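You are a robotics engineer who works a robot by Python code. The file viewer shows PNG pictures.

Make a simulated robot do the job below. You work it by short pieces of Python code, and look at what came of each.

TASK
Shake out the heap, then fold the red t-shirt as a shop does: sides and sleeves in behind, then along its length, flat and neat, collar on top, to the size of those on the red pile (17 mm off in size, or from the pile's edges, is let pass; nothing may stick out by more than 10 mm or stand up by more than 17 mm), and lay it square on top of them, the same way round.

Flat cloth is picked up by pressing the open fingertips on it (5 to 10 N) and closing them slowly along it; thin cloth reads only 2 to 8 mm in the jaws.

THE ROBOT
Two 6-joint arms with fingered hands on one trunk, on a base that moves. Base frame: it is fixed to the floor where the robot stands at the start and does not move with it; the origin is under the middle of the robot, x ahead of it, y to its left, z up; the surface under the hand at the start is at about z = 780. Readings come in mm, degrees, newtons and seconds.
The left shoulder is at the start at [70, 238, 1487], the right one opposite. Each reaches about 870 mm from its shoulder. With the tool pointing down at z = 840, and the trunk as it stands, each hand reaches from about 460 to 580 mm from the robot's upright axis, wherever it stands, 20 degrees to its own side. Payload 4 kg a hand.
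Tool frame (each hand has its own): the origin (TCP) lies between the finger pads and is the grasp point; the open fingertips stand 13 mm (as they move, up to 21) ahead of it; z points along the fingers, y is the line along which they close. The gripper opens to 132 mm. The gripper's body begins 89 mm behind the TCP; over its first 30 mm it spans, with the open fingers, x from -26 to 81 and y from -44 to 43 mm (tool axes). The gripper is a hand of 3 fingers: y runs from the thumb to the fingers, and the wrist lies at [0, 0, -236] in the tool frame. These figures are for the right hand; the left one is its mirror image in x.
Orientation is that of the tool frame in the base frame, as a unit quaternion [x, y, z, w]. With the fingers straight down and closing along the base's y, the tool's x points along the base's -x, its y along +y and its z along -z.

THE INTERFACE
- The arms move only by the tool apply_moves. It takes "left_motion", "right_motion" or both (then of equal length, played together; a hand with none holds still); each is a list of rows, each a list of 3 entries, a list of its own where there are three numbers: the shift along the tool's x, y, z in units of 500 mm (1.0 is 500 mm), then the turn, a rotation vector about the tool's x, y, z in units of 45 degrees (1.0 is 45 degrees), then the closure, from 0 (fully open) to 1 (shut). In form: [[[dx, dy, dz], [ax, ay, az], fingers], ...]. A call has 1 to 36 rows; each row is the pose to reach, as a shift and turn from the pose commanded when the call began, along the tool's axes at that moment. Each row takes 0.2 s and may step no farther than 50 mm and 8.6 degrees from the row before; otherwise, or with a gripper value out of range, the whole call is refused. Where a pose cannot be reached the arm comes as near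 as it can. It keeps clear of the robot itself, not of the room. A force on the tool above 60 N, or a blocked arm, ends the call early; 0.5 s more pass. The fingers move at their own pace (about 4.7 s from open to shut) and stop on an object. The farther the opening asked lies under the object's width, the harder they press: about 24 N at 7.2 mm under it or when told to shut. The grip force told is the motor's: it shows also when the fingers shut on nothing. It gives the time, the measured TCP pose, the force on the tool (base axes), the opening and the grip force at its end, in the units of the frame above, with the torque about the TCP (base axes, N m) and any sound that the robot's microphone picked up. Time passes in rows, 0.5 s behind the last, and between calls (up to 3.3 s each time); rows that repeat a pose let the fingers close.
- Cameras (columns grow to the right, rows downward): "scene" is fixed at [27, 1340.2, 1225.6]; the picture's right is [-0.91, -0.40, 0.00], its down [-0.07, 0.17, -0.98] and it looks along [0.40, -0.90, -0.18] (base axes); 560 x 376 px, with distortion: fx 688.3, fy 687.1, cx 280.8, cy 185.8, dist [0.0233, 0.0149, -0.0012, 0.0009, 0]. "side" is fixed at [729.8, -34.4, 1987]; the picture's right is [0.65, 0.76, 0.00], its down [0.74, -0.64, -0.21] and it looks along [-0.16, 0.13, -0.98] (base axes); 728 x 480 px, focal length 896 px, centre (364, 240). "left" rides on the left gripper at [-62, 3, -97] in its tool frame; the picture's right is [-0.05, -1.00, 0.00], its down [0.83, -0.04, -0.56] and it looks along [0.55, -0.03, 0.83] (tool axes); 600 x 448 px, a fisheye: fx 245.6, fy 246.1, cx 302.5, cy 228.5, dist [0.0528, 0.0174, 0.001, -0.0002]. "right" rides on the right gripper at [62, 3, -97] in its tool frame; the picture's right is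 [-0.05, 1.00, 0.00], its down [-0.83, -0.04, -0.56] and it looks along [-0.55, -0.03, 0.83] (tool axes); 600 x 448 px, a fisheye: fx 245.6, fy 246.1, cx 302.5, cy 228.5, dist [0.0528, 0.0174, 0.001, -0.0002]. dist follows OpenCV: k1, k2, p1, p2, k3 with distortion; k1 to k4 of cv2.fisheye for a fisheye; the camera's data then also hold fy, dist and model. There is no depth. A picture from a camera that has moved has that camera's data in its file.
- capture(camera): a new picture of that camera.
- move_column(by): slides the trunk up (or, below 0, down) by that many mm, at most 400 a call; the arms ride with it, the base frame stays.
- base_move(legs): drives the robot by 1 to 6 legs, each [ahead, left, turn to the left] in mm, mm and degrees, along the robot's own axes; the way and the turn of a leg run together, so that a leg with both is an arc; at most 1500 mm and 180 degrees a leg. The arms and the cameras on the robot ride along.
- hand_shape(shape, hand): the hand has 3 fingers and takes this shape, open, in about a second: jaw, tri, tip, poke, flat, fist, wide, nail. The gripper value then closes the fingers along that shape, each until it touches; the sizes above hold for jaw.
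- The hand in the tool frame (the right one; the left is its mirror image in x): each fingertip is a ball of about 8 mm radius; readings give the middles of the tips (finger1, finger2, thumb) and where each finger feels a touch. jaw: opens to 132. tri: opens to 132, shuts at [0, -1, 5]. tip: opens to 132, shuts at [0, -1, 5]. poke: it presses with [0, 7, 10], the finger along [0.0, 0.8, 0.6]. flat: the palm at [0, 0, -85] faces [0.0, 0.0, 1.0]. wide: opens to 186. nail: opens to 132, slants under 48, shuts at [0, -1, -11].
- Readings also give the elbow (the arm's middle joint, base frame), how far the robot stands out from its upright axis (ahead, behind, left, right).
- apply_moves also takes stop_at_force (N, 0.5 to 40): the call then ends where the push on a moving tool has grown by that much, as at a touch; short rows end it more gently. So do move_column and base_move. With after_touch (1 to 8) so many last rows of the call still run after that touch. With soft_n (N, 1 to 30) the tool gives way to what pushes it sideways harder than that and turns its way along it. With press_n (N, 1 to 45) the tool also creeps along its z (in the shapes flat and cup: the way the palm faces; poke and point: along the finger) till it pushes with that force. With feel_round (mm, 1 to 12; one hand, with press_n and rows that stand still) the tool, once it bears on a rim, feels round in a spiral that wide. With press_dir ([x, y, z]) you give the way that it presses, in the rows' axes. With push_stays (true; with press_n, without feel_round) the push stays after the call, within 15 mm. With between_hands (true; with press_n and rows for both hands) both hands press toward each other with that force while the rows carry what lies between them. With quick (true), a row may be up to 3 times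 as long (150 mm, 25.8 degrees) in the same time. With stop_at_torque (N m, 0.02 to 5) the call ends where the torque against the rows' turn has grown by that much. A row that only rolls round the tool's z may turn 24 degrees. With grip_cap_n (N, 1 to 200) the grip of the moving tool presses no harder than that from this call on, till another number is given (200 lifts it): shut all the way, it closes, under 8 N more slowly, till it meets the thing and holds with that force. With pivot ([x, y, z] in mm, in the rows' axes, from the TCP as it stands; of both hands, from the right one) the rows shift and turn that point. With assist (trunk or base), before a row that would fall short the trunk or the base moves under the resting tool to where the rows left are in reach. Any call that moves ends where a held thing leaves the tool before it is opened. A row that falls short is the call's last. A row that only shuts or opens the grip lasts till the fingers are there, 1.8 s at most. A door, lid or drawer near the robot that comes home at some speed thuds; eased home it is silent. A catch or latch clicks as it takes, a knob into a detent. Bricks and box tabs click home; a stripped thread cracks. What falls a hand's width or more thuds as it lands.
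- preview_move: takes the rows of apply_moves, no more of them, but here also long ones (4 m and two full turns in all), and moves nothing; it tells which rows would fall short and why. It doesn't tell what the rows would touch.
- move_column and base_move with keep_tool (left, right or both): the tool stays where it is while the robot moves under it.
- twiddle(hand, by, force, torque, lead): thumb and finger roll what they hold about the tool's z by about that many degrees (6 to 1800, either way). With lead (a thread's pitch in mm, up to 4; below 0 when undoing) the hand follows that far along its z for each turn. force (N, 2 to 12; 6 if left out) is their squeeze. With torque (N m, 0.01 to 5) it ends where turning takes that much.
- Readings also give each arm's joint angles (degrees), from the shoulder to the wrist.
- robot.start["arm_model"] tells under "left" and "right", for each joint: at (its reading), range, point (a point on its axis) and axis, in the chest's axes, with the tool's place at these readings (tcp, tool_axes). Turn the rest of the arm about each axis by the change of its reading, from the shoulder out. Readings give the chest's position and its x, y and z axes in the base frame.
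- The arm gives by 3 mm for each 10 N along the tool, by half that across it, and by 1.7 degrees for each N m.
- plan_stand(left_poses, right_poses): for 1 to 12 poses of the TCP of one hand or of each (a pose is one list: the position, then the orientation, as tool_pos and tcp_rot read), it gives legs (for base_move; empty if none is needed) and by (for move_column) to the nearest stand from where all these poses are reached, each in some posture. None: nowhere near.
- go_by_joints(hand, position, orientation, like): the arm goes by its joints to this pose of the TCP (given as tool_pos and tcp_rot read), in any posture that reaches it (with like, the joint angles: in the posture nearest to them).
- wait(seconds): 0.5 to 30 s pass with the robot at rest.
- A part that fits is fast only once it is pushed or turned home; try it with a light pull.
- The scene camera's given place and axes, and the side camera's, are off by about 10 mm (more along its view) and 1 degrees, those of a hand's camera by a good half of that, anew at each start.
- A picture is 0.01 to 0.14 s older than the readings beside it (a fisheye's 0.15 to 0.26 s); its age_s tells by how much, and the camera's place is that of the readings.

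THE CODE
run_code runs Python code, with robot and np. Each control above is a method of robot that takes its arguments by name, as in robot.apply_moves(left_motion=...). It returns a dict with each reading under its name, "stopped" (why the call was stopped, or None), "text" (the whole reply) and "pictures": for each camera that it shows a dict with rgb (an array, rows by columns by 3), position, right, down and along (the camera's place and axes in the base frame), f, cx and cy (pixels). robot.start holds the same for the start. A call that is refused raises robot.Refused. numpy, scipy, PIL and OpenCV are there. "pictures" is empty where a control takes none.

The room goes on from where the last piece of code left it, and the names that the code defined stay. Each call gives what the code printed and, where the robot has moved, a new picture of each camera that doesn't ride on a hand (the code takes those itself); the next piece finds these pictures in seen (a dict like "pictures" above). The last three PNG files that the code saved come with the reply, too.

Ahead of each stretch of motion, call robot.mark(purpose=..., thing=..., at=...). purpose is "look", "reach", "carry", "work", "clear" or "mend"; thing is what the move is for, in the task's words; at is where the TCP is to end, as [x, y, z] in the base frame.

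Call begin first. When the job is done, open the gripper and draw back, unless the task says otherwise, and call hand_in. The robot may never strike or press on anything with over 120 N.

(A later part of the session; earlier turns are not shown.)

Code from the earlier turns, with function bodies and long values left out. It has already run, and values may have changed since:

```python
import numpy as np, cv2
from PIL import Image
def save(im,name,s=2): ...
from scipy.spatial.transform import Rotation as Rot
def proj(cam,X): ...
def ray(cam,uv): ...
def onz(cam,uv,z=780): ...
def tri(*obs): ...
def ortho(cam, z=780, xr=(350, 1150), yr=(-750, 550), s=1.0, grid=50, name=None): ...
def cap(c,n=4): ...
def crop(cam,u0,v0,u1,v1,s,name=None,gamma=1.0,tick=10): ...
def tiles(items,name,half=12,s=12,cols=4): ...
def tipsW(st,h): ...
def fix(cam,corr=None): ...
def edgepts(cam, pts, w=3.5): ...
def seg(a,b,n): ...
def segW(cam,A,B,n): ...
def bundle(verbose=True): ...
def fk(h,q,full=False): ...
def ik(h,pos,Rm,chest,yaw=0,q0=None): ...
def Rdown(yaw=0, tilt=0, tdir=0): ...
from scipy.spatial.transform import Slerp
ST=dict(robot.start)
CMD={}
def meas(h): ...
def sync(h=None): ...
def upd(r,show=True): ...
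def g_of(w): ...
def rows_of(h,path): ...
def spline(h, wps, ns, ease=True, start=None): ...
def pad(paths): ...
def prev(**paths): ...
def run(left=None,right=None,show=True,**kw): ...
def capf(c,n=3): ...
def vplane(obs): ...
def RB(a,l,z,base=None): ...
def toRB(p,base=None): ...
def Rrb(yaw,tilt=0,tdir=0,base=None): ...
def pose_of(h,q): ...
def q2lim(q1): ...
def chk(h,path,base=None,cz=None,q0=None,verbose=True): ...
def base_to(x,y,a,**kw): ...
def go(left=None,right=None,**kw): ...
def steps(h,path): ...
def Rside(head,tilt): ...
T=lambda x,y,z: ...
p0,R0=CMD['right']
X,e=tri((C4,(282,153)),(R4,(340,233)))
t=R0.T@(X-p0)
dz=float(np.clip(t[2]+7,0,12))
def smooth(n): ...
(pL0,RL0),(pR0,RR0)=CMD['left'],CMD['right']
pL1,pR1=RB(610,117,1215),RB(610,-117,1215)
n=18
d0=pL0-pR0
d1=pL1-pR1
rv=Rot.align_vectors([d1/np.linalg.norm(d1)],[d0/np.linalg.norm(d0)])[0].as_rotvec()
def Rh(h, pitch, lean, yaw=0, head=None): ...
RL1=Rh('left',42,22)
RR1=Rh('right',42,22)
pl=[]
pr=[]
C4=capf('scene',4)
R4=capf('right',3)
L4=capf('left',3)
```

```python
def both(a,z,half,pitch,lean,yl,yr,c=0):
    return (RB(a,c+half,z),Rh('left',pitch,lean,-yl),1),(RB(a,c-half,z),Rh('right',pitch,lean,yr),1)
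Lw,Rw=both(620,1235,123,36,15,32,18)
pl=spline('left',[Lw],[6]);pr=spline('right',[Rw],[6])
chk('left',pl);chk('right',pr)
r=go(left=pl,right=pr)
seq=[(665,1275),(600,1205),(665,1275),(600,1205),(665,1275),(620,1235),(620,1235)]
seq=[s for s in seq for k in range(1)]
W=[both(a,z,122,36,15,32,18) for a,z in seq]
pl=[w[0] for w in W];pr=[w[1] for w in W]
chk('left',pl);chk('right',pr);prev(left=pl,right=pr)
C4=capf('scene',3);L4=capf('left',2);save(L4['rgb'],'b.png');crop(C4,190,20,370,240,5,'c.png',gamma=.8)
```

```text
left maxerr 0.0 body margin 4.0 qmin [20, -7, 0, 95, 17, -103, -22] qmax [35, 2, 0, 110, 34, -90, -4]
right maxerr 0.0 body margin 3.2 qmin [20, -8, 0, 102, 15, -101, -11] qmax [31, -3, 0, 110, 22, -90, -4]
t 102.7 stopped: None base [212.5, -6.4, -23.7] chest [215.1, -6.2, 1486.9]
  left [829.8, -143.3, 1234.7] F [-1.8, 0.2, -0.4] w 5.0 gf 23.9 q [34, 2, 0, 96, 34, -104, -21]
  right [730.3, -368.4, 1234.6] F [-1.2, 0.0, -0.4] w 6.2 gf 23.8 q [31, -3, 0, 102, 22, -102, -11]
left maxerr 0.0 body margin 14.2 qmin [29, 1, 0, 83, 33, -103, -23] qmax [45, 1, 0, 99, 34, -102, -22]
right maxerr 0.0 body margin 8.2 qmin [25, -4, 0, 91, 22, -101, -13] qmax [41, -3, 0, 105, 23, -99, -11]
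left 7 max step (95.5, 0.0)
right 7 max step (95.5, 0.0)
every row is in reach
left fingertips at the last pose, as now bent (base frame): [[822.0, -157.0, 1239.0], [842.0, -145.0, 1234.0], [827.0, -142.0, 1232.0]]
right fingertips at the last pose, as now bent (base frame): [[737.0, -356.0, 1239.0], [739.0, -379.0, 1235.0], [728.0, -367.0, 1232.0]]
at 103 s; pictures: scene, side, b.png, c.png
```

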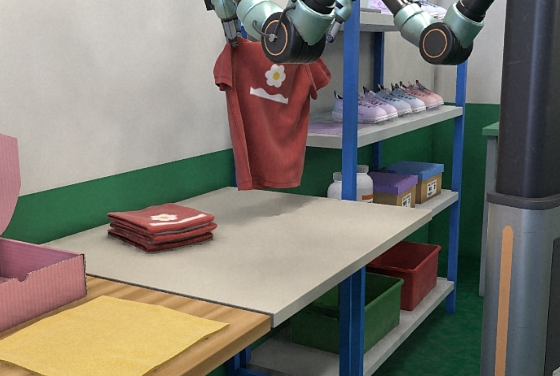

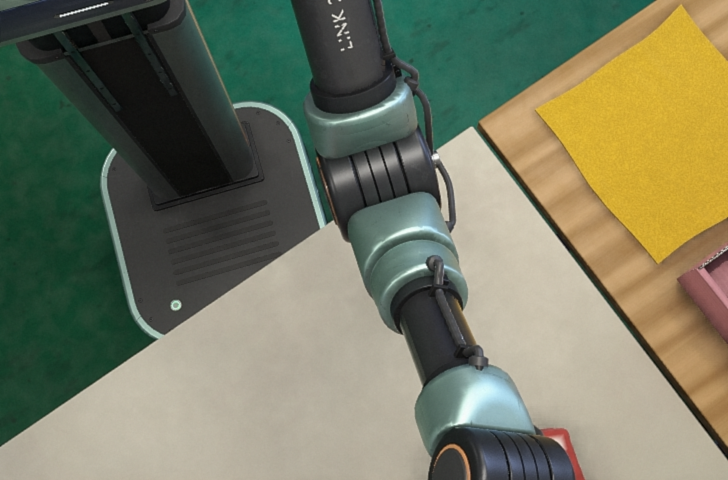

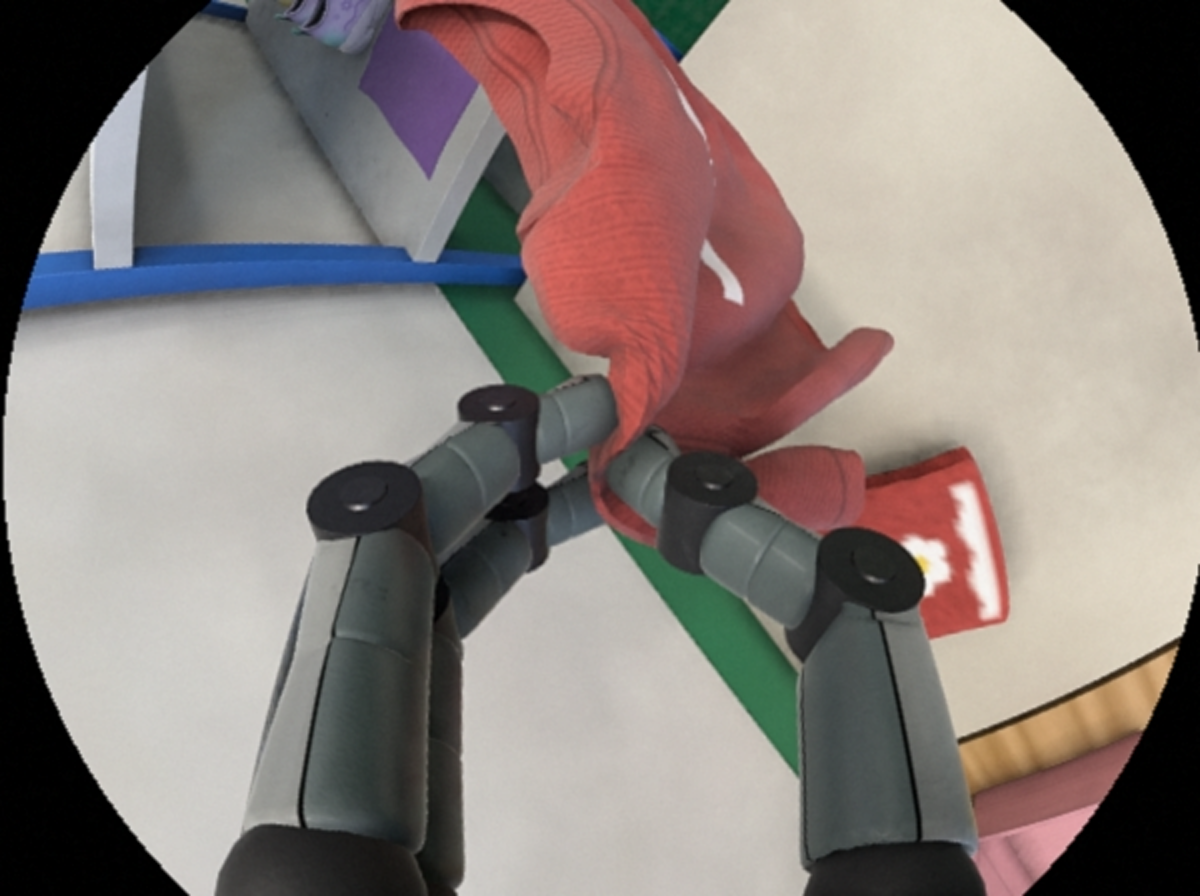

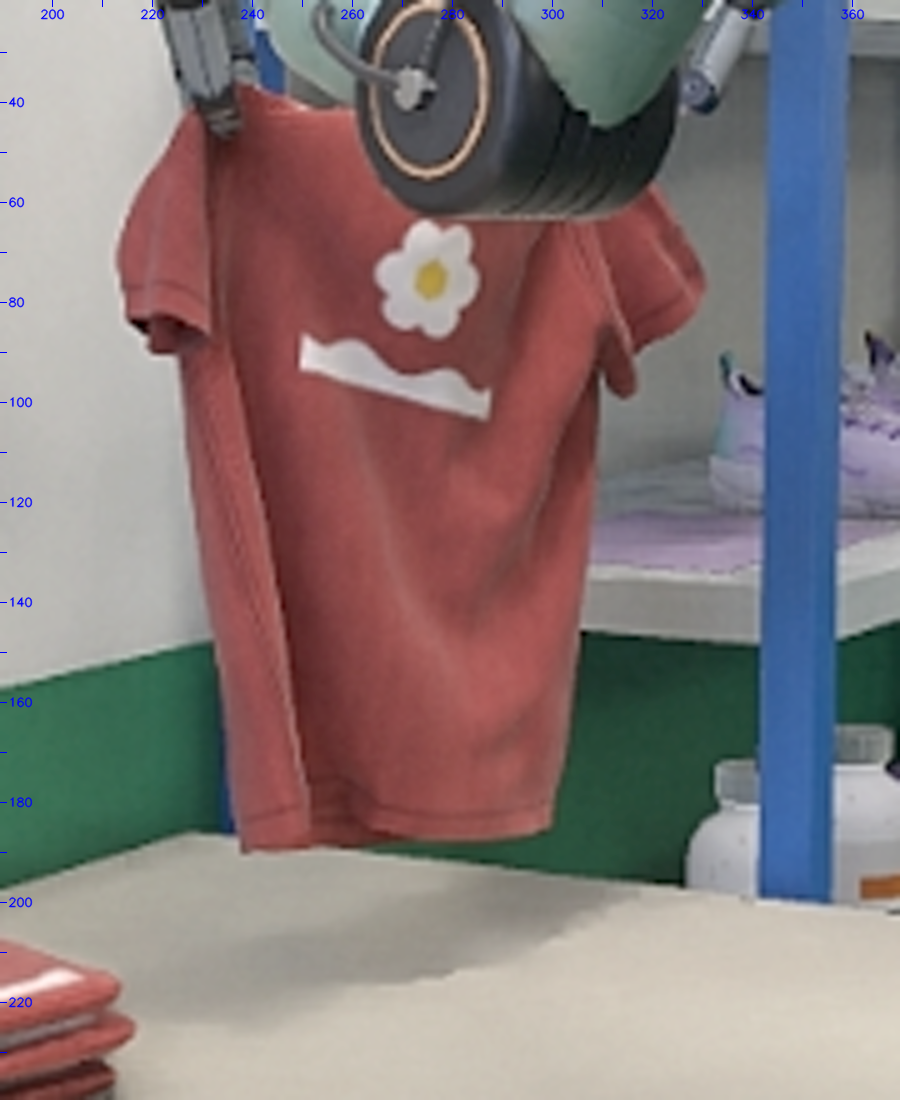

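```python
seq=[(675,1275),(675,1275),(595,1215),(595,1215),(675,1275),(595,1215),(675,1275),(625,1235),(625,1235)]
W=[both(a,z,124,36,15,32,18) for a,z in seq]
pl=[w[0] for w in W];pr=[w[1] for w in W]
r=go(left=pl,right=pr,quick=True)
C4=capf('scene',1);L4=capf('left',1);R4=capf('right',1);save(R4['rgb'],'a.png');save(L4['rgb'],'b.png');crop(C4,190,20,370,240,5,'c.png',gamma=.8)
```

```text
t 106.6 stopped: None base [212.5, -6.3, -23.7] chest [216.0, -6.5, 1486.8]
  left [832.2, -143.5, 1237.0] F [-1.6, 0.2, -0.4] w 5.0 gf 24.3 q [35, 2, 0, 96, 34, -104, -21]
  right [731.3, -370.1, 1237.3] F [-1.1, 0.1, -0.5] w 6.2 gf 24.2 q [31, -3, 0, 102, 23, -102, -11]
  ! left off by [-2.4  0.6  2. ]
  ! right off by [-3.6  1.1  2.3]
at 108 s; pictures: scene, side, a.png, b.png, c.png
```

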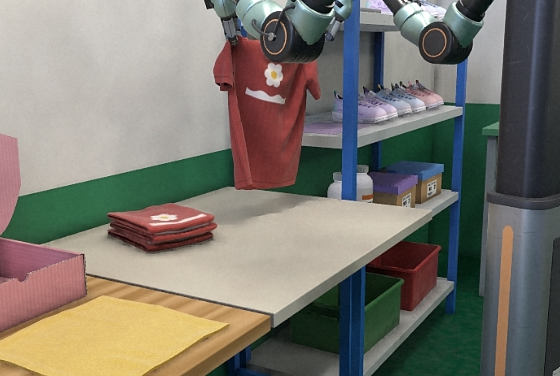

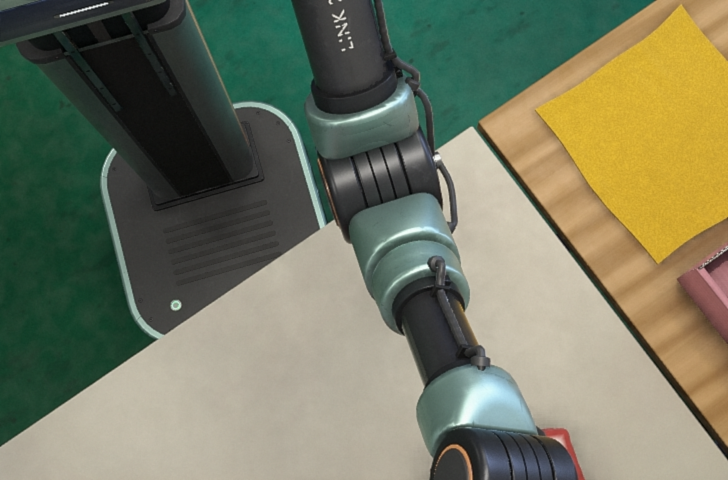

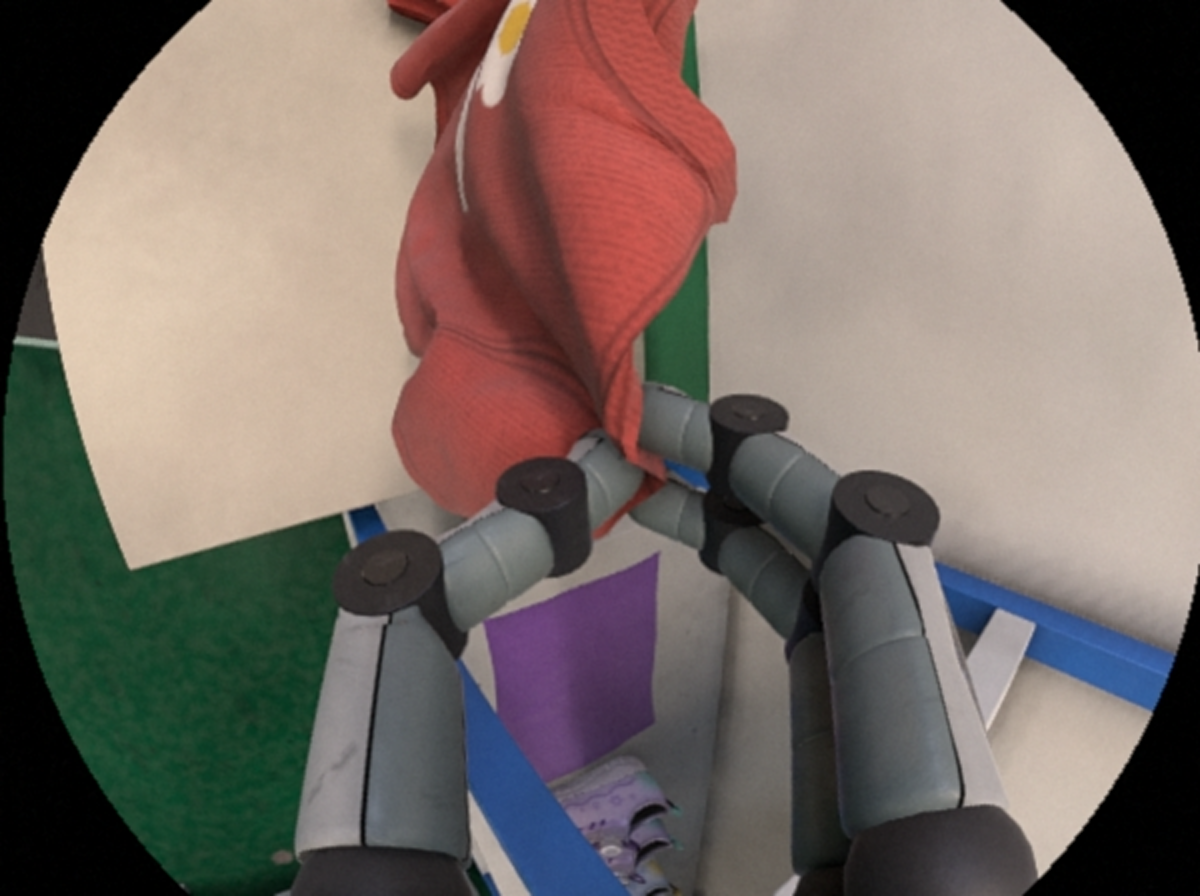

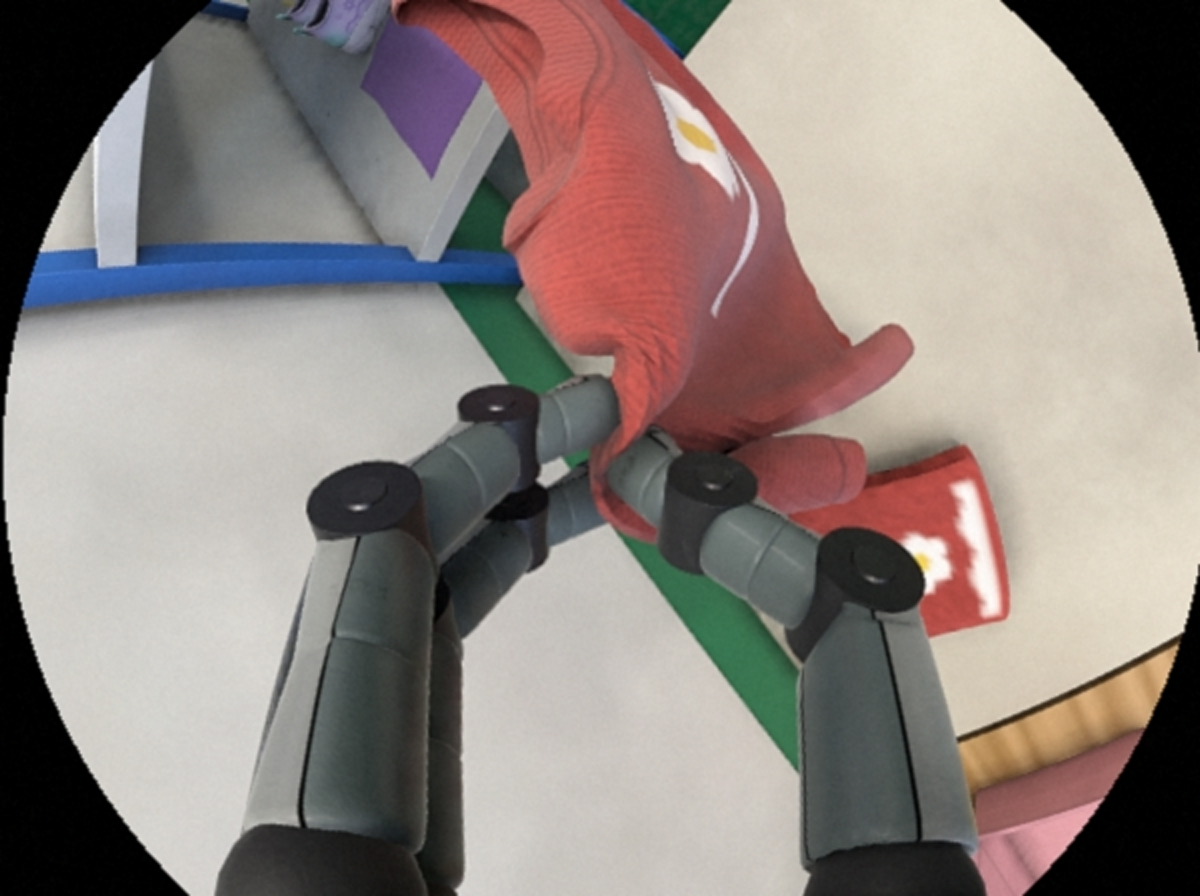

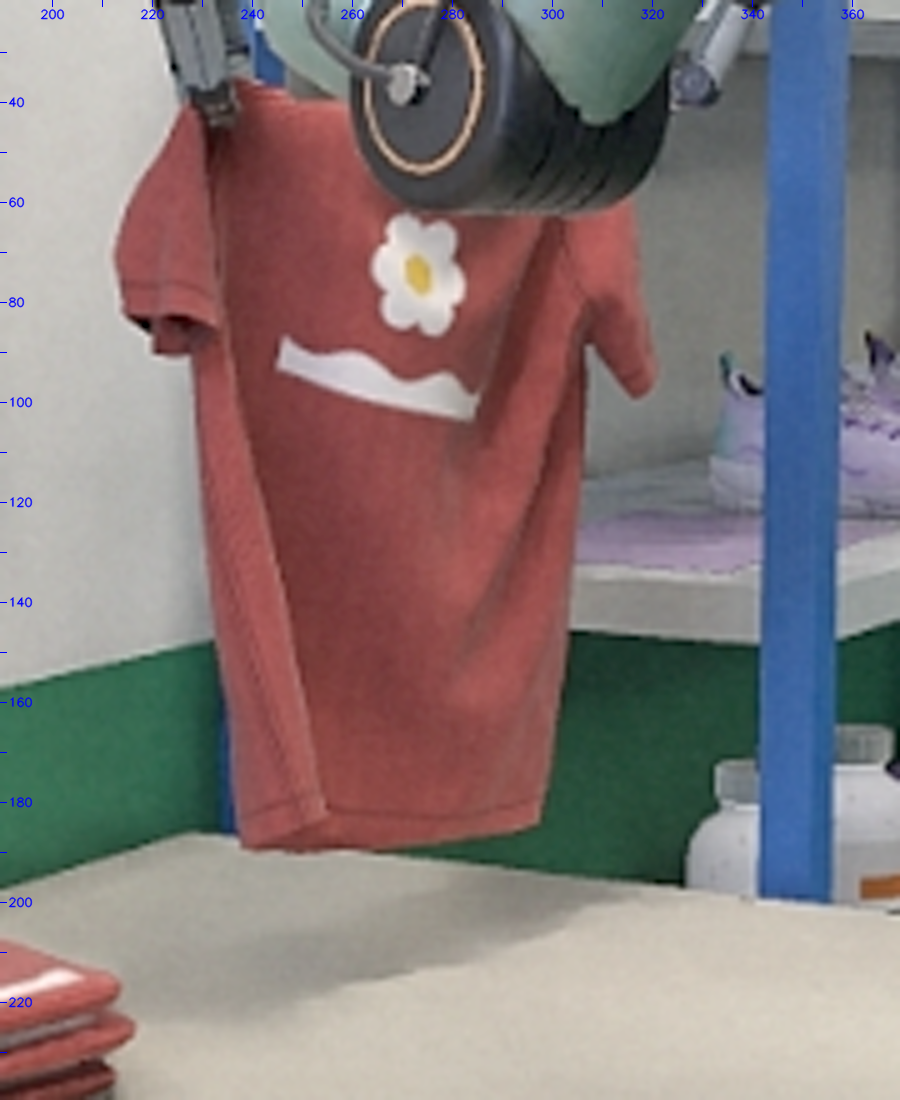

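```python
sync()
C4=capf('scene',3);L4=capf('left',2);R4=capf('right',2)
for nm,obs in {'flap tip':[(C4,(255,183)),(L4,(452,172)),(R4,(200,42))],'flap tip2':[(C4,(255,183)),(L4,(452,172))]}.items():
    X,e=tri(*obs);print(nm,X.round(1),e,toRB(X).round())
def both2(a,z,c,half,pitch,ll,lr,yl,yr):
    return (RB(a,c+half,z),Rh('left',pitch,ll,-yl),1),(RB(a,c-half,z),Rh('right',pitch,lr,yr),1)
W=[both2(735,1200,50,124,42,8,26,28,20),both2(725,1150,50,124,42,8,26,28,20),both2(660,1100,15,124,42,14,22,28,18),both2(560,1020,-15,124,42,20,16,26,16),
   both2(440,915,-20,124,42,24,16,20,14),both2(330,818,-20,124,42,26,16,16,12)]
ns=[5,3,4,5,5,6]
pl=spline('left',[w[0] for w in W],ns);pr=spline('right',[w[1] for w in W],ns)
chk('left',pl);chk('right',pr);prev(left=pl,right=pr)
```

```text
flap tip [ 781.6 -129.7  893.9] [10.3 13.1 10.9] [571. 116.]
flap tip2 [ 775.5 -120.6  897.9] [8.8 8.8] [561. 122.]
left maxerr 0.0 body margin 10.3 qmin [-22, 1, 0, 69, 31, -102, -71] qmax [44, 5, 0, 92, 64, -41, -22]
right maxerr 0.0 body margin 9.7 qmin [-27, -4, 0, 58, 23, -100, -62] qmax [47, 2, 0, 99, 56, -29, -12]
left 28 max step (36.3, 2.5)
right 28 max step (36.7, 3.0)
every row is in reach
left fingertips at the last pose, as now bent (base frame): [[555.0, -56.0, 823.0], [573.0, -42.0, 814.0], [557.0, -42.0, 813.0]]
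right fingertips at the last pose, as now bent (base frame): [[467.0, -260.0, 821.0], [468.0, -284.0, 817.0], [458.0, -270.0, 812.0]]
at 110 s; pictures: scene, side
```

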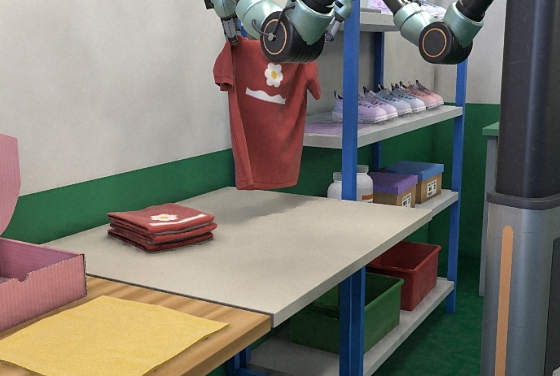

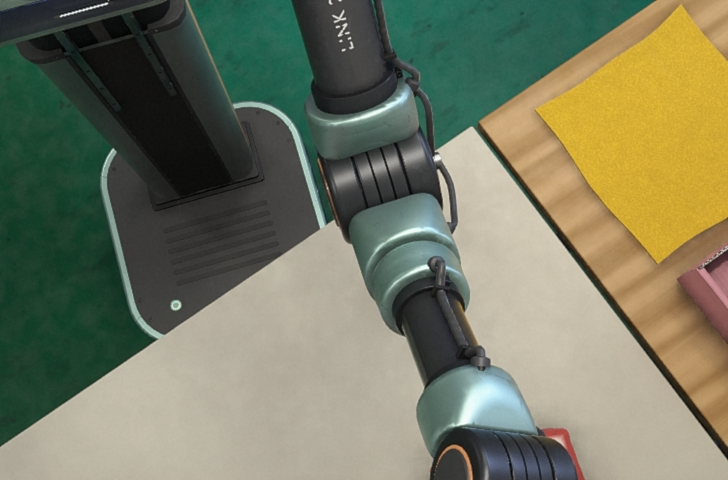

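```python
robot.mark(purpose='work',thing='red t-shirt (lay it flat, face down)',at=RB(330,-144,818).tolist())
W=[both2(735,1200,50,124,42,8,22,28,18),both2(725,1152,50,124,42,8,22,28,18),both2(660,1102,15,124,42,14,18,28,16),both2(560,1020,-15,124,42,17,12,24,14)]
ns=[6,3,4,6]
pl=spline('left',[w[0] for w in W],ns);pr=spline('right',[w[1] for w in W],ns)
chk('left',pl);chk('right',pr)
r=go(left=pl,right=pr)
C4=capf('scene',3);L4=capf('left',2);R4=capf('right',2);save(R4['rgb'],'a.png');save(L4['rgb'],'b.png');crop(C4,170,90,370,250,6,'c.png',gamma=.8)
```

```text
left maxerr 0.0 body margin 9.0 qmin [6, -1, 0, 69, 31, -102, -35] qmax [45, 5, 0, 92, 36, -69, -22]
right maxerr 0.0 body margin 6.9 qmin [1, -5, 0, 64, 21, -100, -26] qmax [45, -2, 0, 99, 31, -63, -12]
t 114.7 stopped: None base [212.6, -6.4, -23.7] chest [214.1, -5.7, 1486.9]
  left [771.6, -131.7, 1018.2] F [-1.6, 0.5, -0.4] w 5.0 gf 23.9 q [6, 0, 0, 92, 34, -69, -34]
  right [672.9, -359.4, 1017.8] F [-1.3, 0.2, -0.1] w 6.2 gf 23.9 q [2, -3, 0, 98, 22, -63, -23]
  ! left off by [ 2.5 -0.1 -1.8]
  ! right off by [ 3.5 -0.7 -2.2]
at 116 s; pictures: scene, side, a.png, b.png, c.png
```

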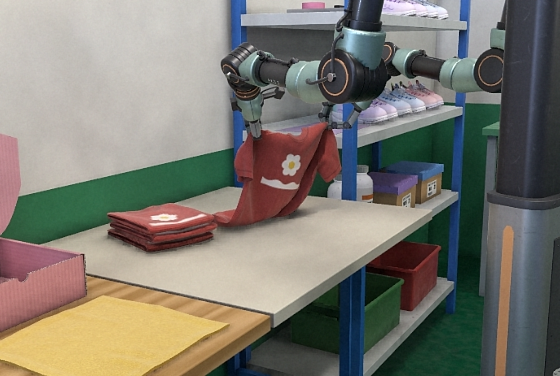

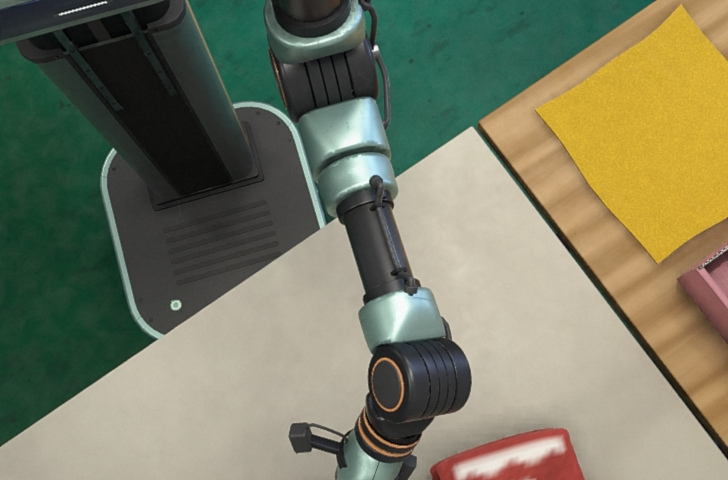

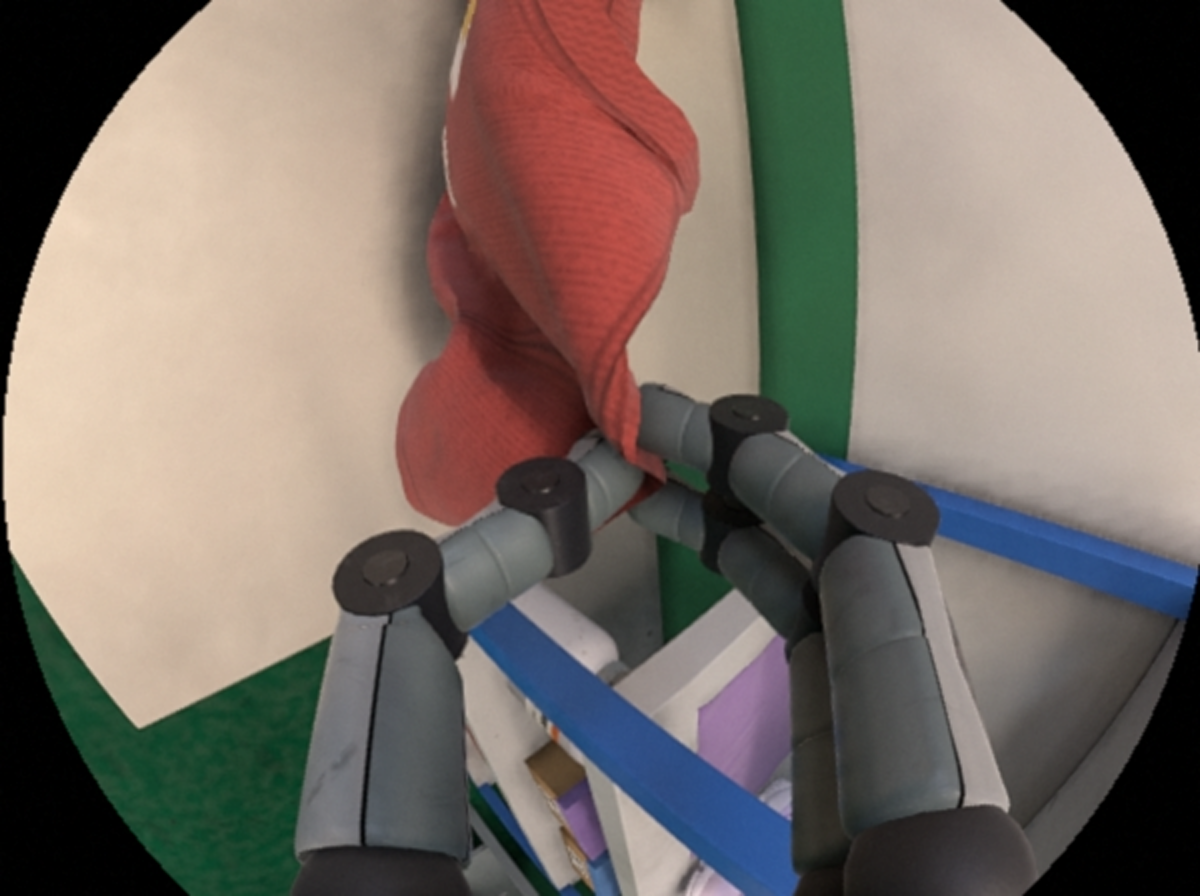

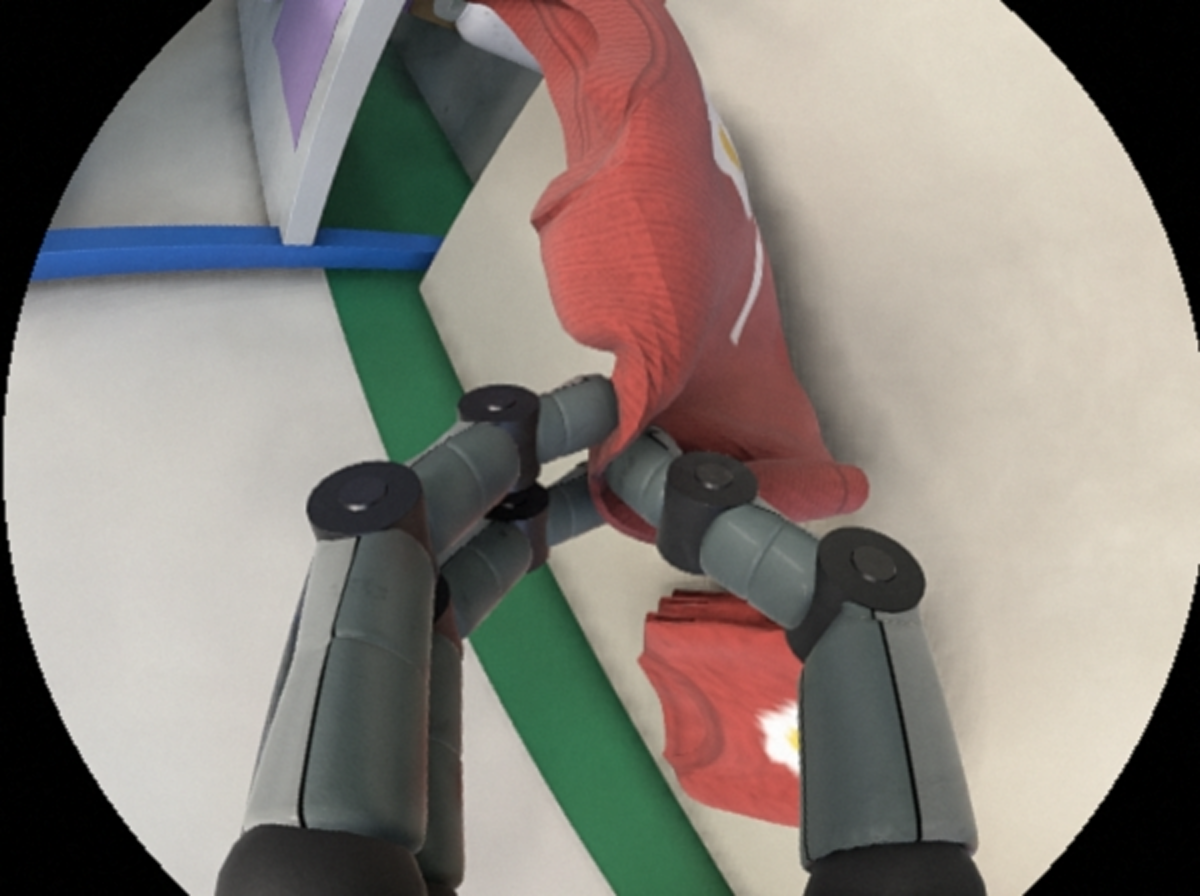

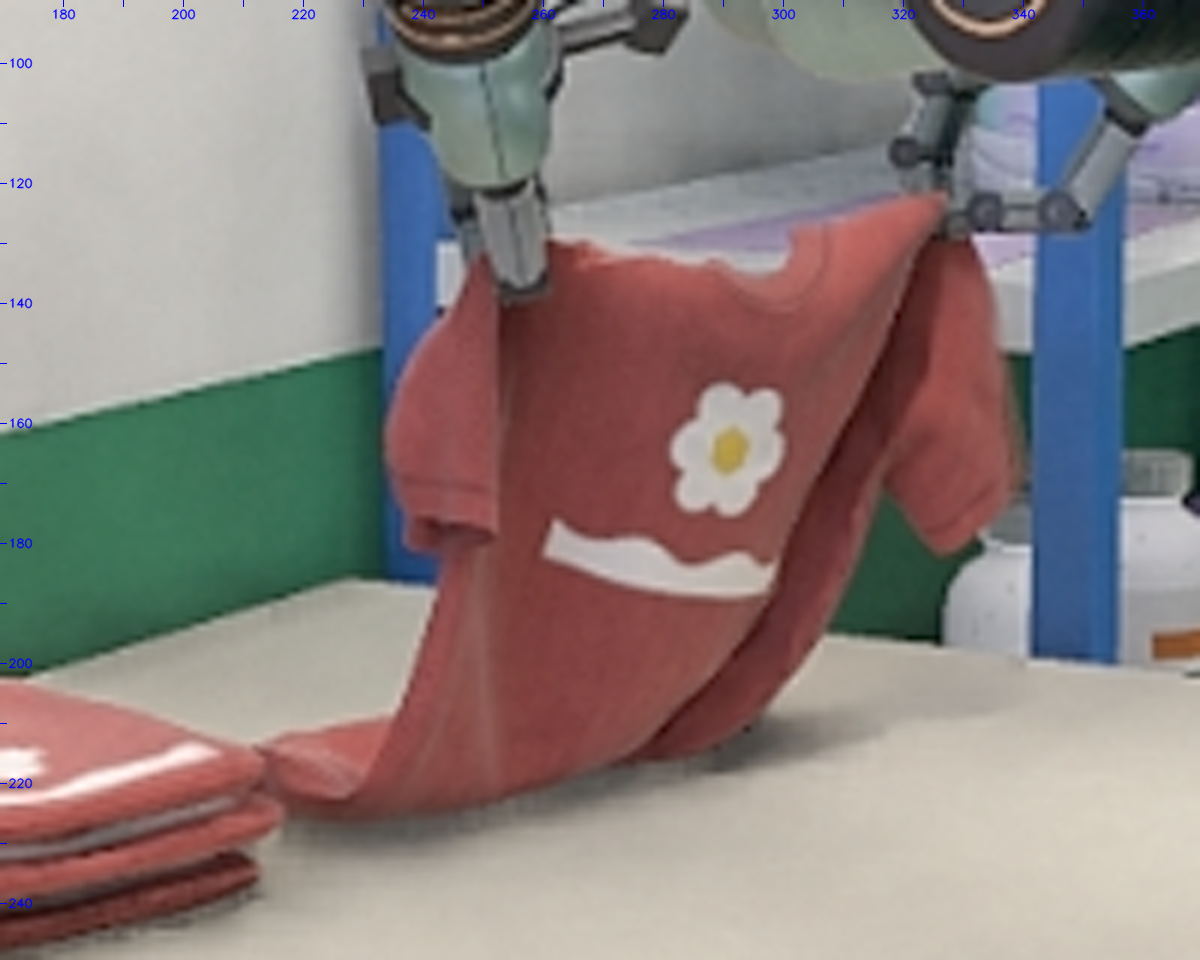

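```python
sync()
W=[both2(445,925,-22,124,42,20,10,20,12),both2(370,860,-25,124,42,22,10,16,10),both2(332,819,-25,124,42,22,10,14,10)]
ns=[6,4,4]
pl=spline('left',[w[0] for w in W],ns);pr=spline('right',[w[1] for w in W],ns)
chk('left',pl);chk('right',pr)
r=go(left=pl,right=pr)
C4=capf('scene',3);L4=capf('left',2);R4=capf('right',2);save(R4['rgb'],'a.png');save(L4['rgb'],'b.png');crop(C4,190,150,430,280,6,'c.png',gamma=.8)
```

```text
left maxerr 0.0 body margin 7.1 qmin [-24, -2, 0, 80, 34, -68, -67] qmax [5, -1, 0, 95, 58, -36, -35]
right maxerr 0.0 body margin 5.7 qmin [-29, -4, 0, 85, 21, -62, -52] qmax [1, -3, 0, 101, 44, -23, -23]
t 119.7 stopped: None base [212.5, -6.4, -23.7] chest [211.1, -4.4, 1486.9]
  left [555.9, -50.3, 818.5] F [-1.0, 0.5, -0.3] w 5.0 gf 23.9 q [-24, -3, 0, 80, 58, -35, -67]
  right [456.4, -276.5, 818.6] F [-1.3, -0.3, -0.1] w 6.2 gf 24.3 q [-29, -3, 0, 85, 45, -22, -53]
at 120 s; pictures: scene, side, a.png, b.png, c.png
```

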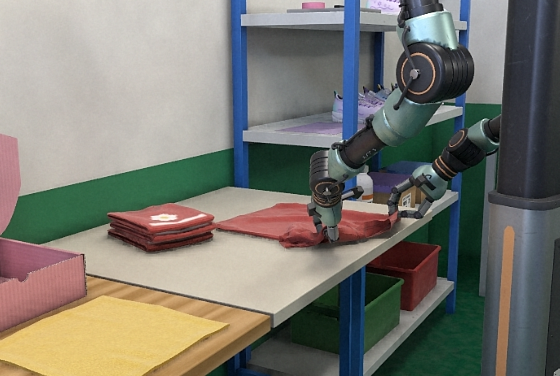

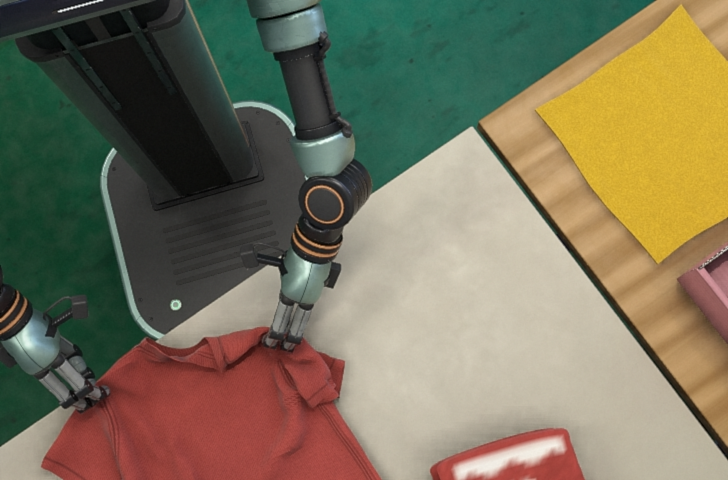

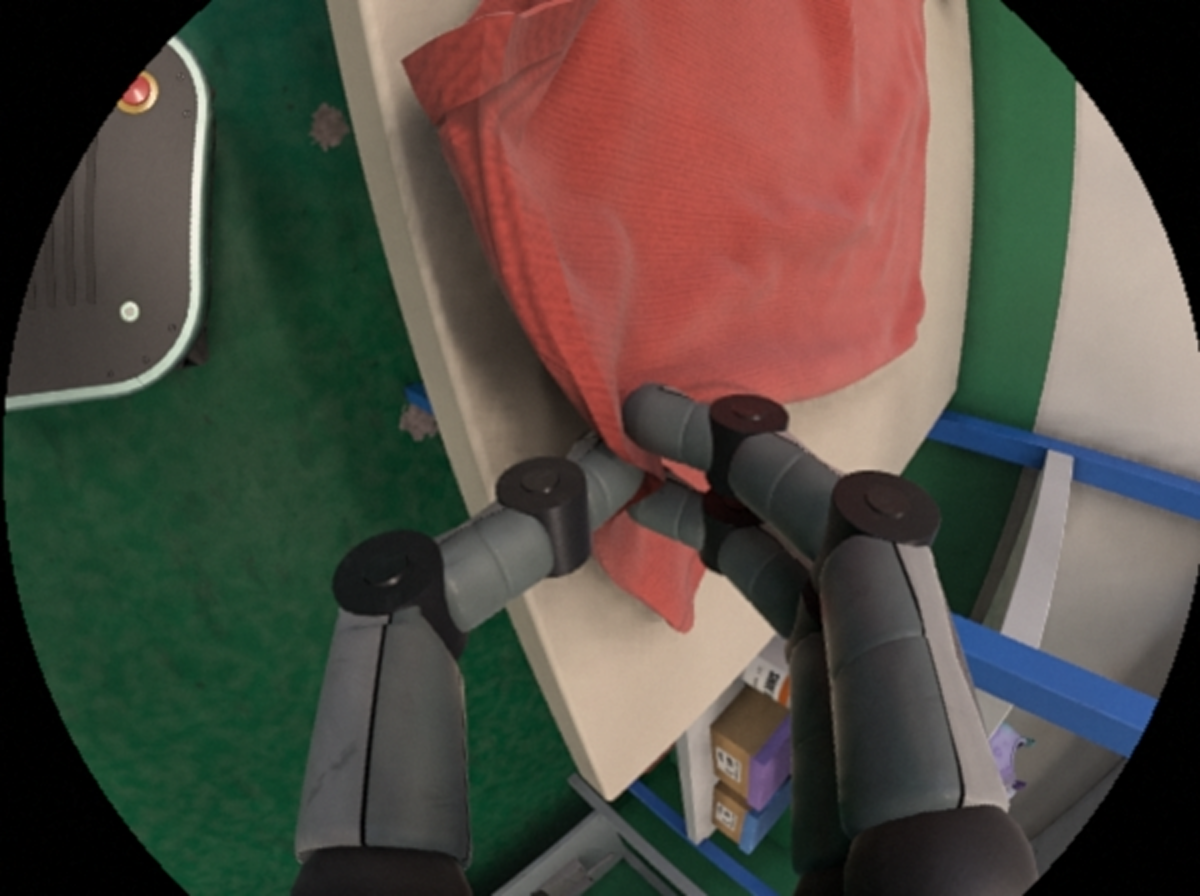

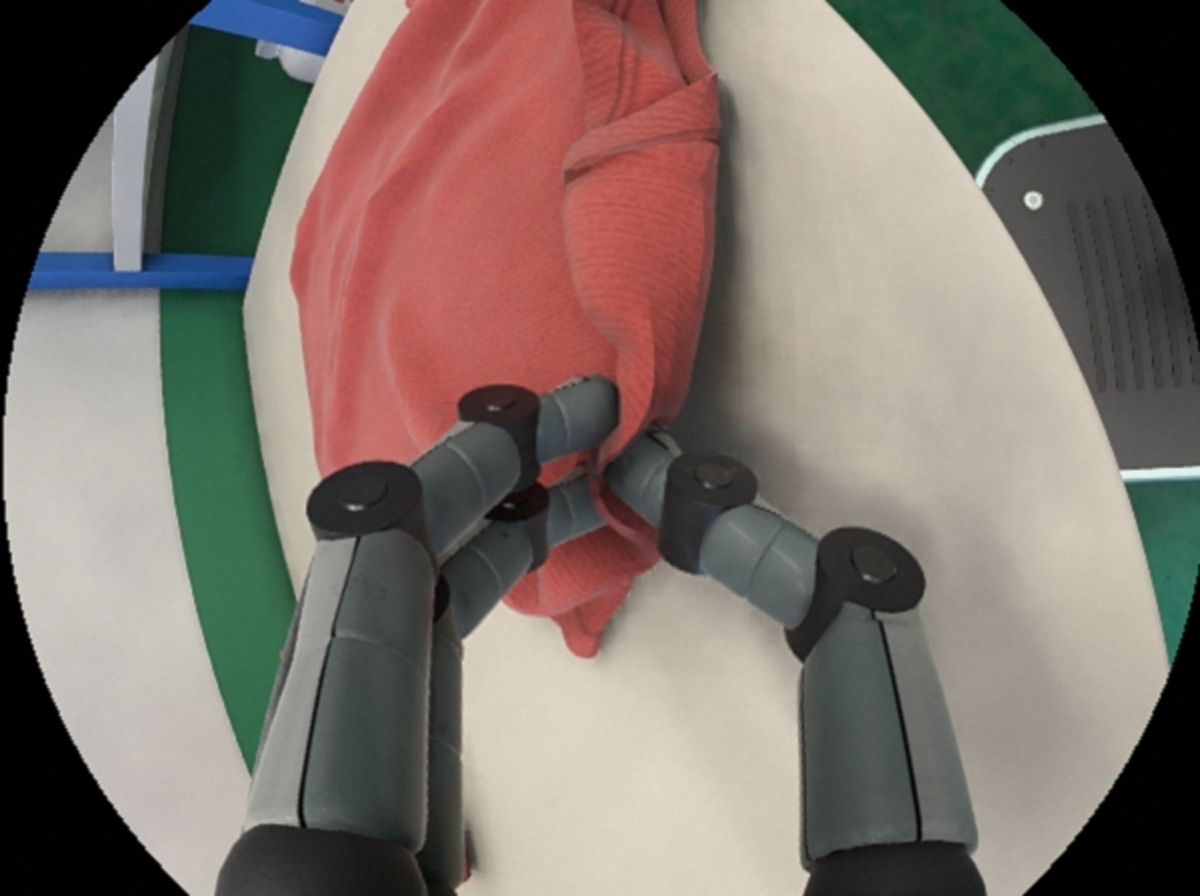

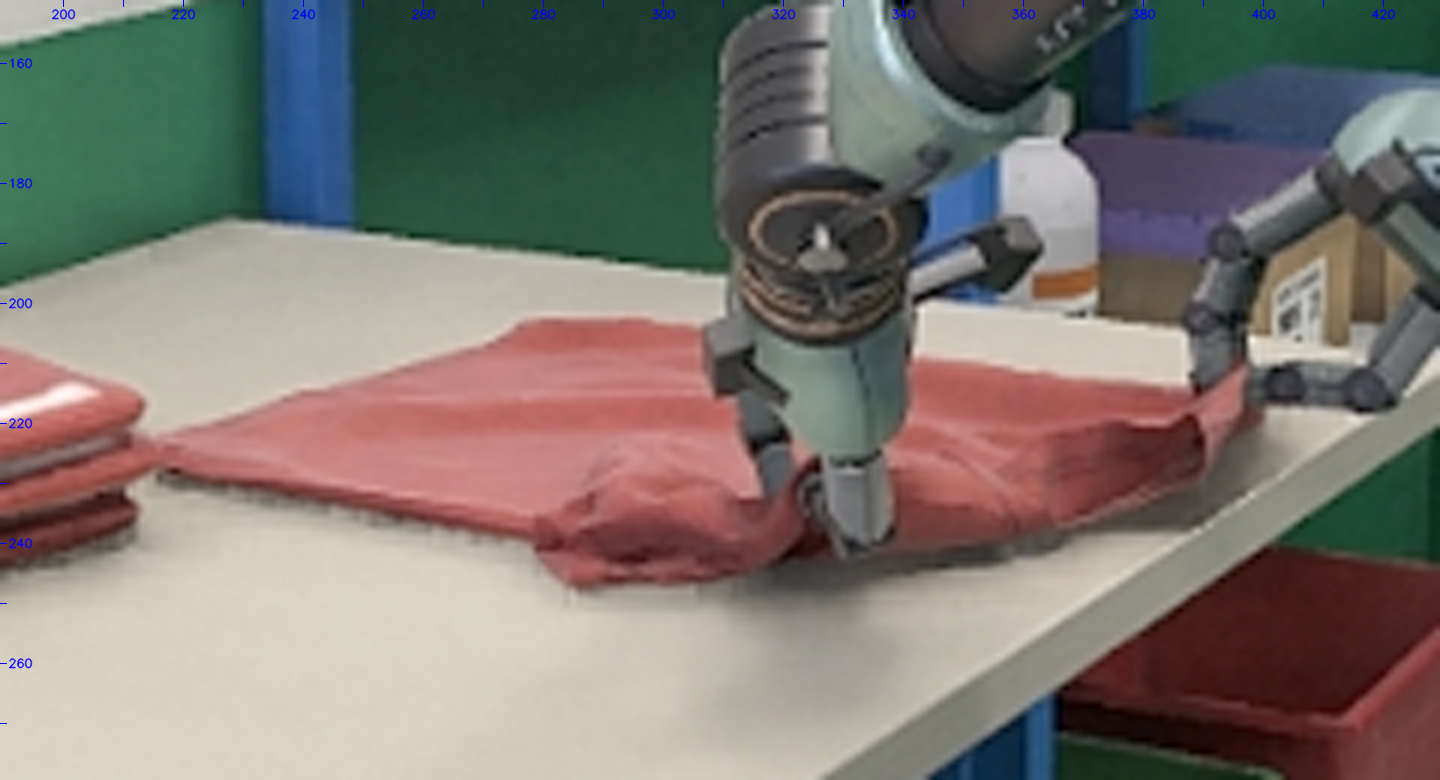

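```python
FR=dict(o=np.array([212.5,-6.4]),a=-23.7)   # work frame: a = along the shirt, away from the robot; l = to the left
def Wf(a,l,z=780): 
    c,s=np.cos(np.radians(FR['a'])),np.sin(np.radians(FR['a'])); return np.array([FR['o'][0]+a*c-l*s,FR['o'][1]+a*s+l*c,z])
def toW(p):
    c,s=np.cos(np.radians(FR['a'])),np.sin(np.radians(FR['a'])); d=np.array(p[:2])-FR['o']; return np.array([d[0]*c+d[1]*s,-d[0]*s+d[1]*c])
def orthoW(cam,z=785,ar=(260,780),lr=(-290,290),s=1.8,grid=50,name=None,gamma=1):
    A,Lg=np.meshgrid(np.arange(ar[1],ar[0],-1/s),np.arange(lr[1],lr[0],-1/s),indexing='ij')
    c,sn=np.cos(np.radians(FR['a'])),np.sin(np.radians(FR['a']))
    X=np.stack([FR['o'][0]+A*c-Lg*sn,FR['o'][1]+A*sn+Lg*c,np.full_like(A,z)],-1)
    uv=proj(cam,X).astype(np.float32); im=cv2.remap(cam['rgb'],uv[...,0],uv[...,1],cv2.INTER_CUBIC)
    if gamma!=1: im=(255*(im/255.)**gamma).astype(np.uint8)
    im=np.ascontiguousarray(im)
    if grid:
        ov=im.copy(); aa=range(int(np.ceil(ar[0]/grid)*grid),int(ar[1])+1,grid); ll=range(int(np.ceil(lr[0]/grid)*grid),int(lr[1])+1,grid)
        for x in aa: v=int(round((ar[1]-x)*s)); cv2.line(ov,(0,v),(im.shape[1],v),(0,255,255),1)
        for y in ll: u=int(round((lr[1]-y)*s)); cv2.line(ov,(u,0),(u,im.shape[0]),(0,255,255),1)
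        im=cv2.addWeighted(ov,0.25,im,0.75,0)
        for x in aa: cv2.putText(im,str(x),(2,int((ar[1]-x)*s)+4),0,0.42,(0,0,255),1,cv2.LINE_AA)
        for y in ll: cv2.putText(im,str(y),(int((lr[1]-y)*s)-12,12),0,0.42,(0,0,255),1,cv2.LINE_AA)
    if name: Image.fromarray(im).save(name)
    return im
S4=capf('side',4)
orthoW(S4,z=790,ar=(260,620),s=2.2,name='a.png');orthoW(C4,z=786,name='b.png')
```

```text
at 120 s; pictures: a.png, b.png
```

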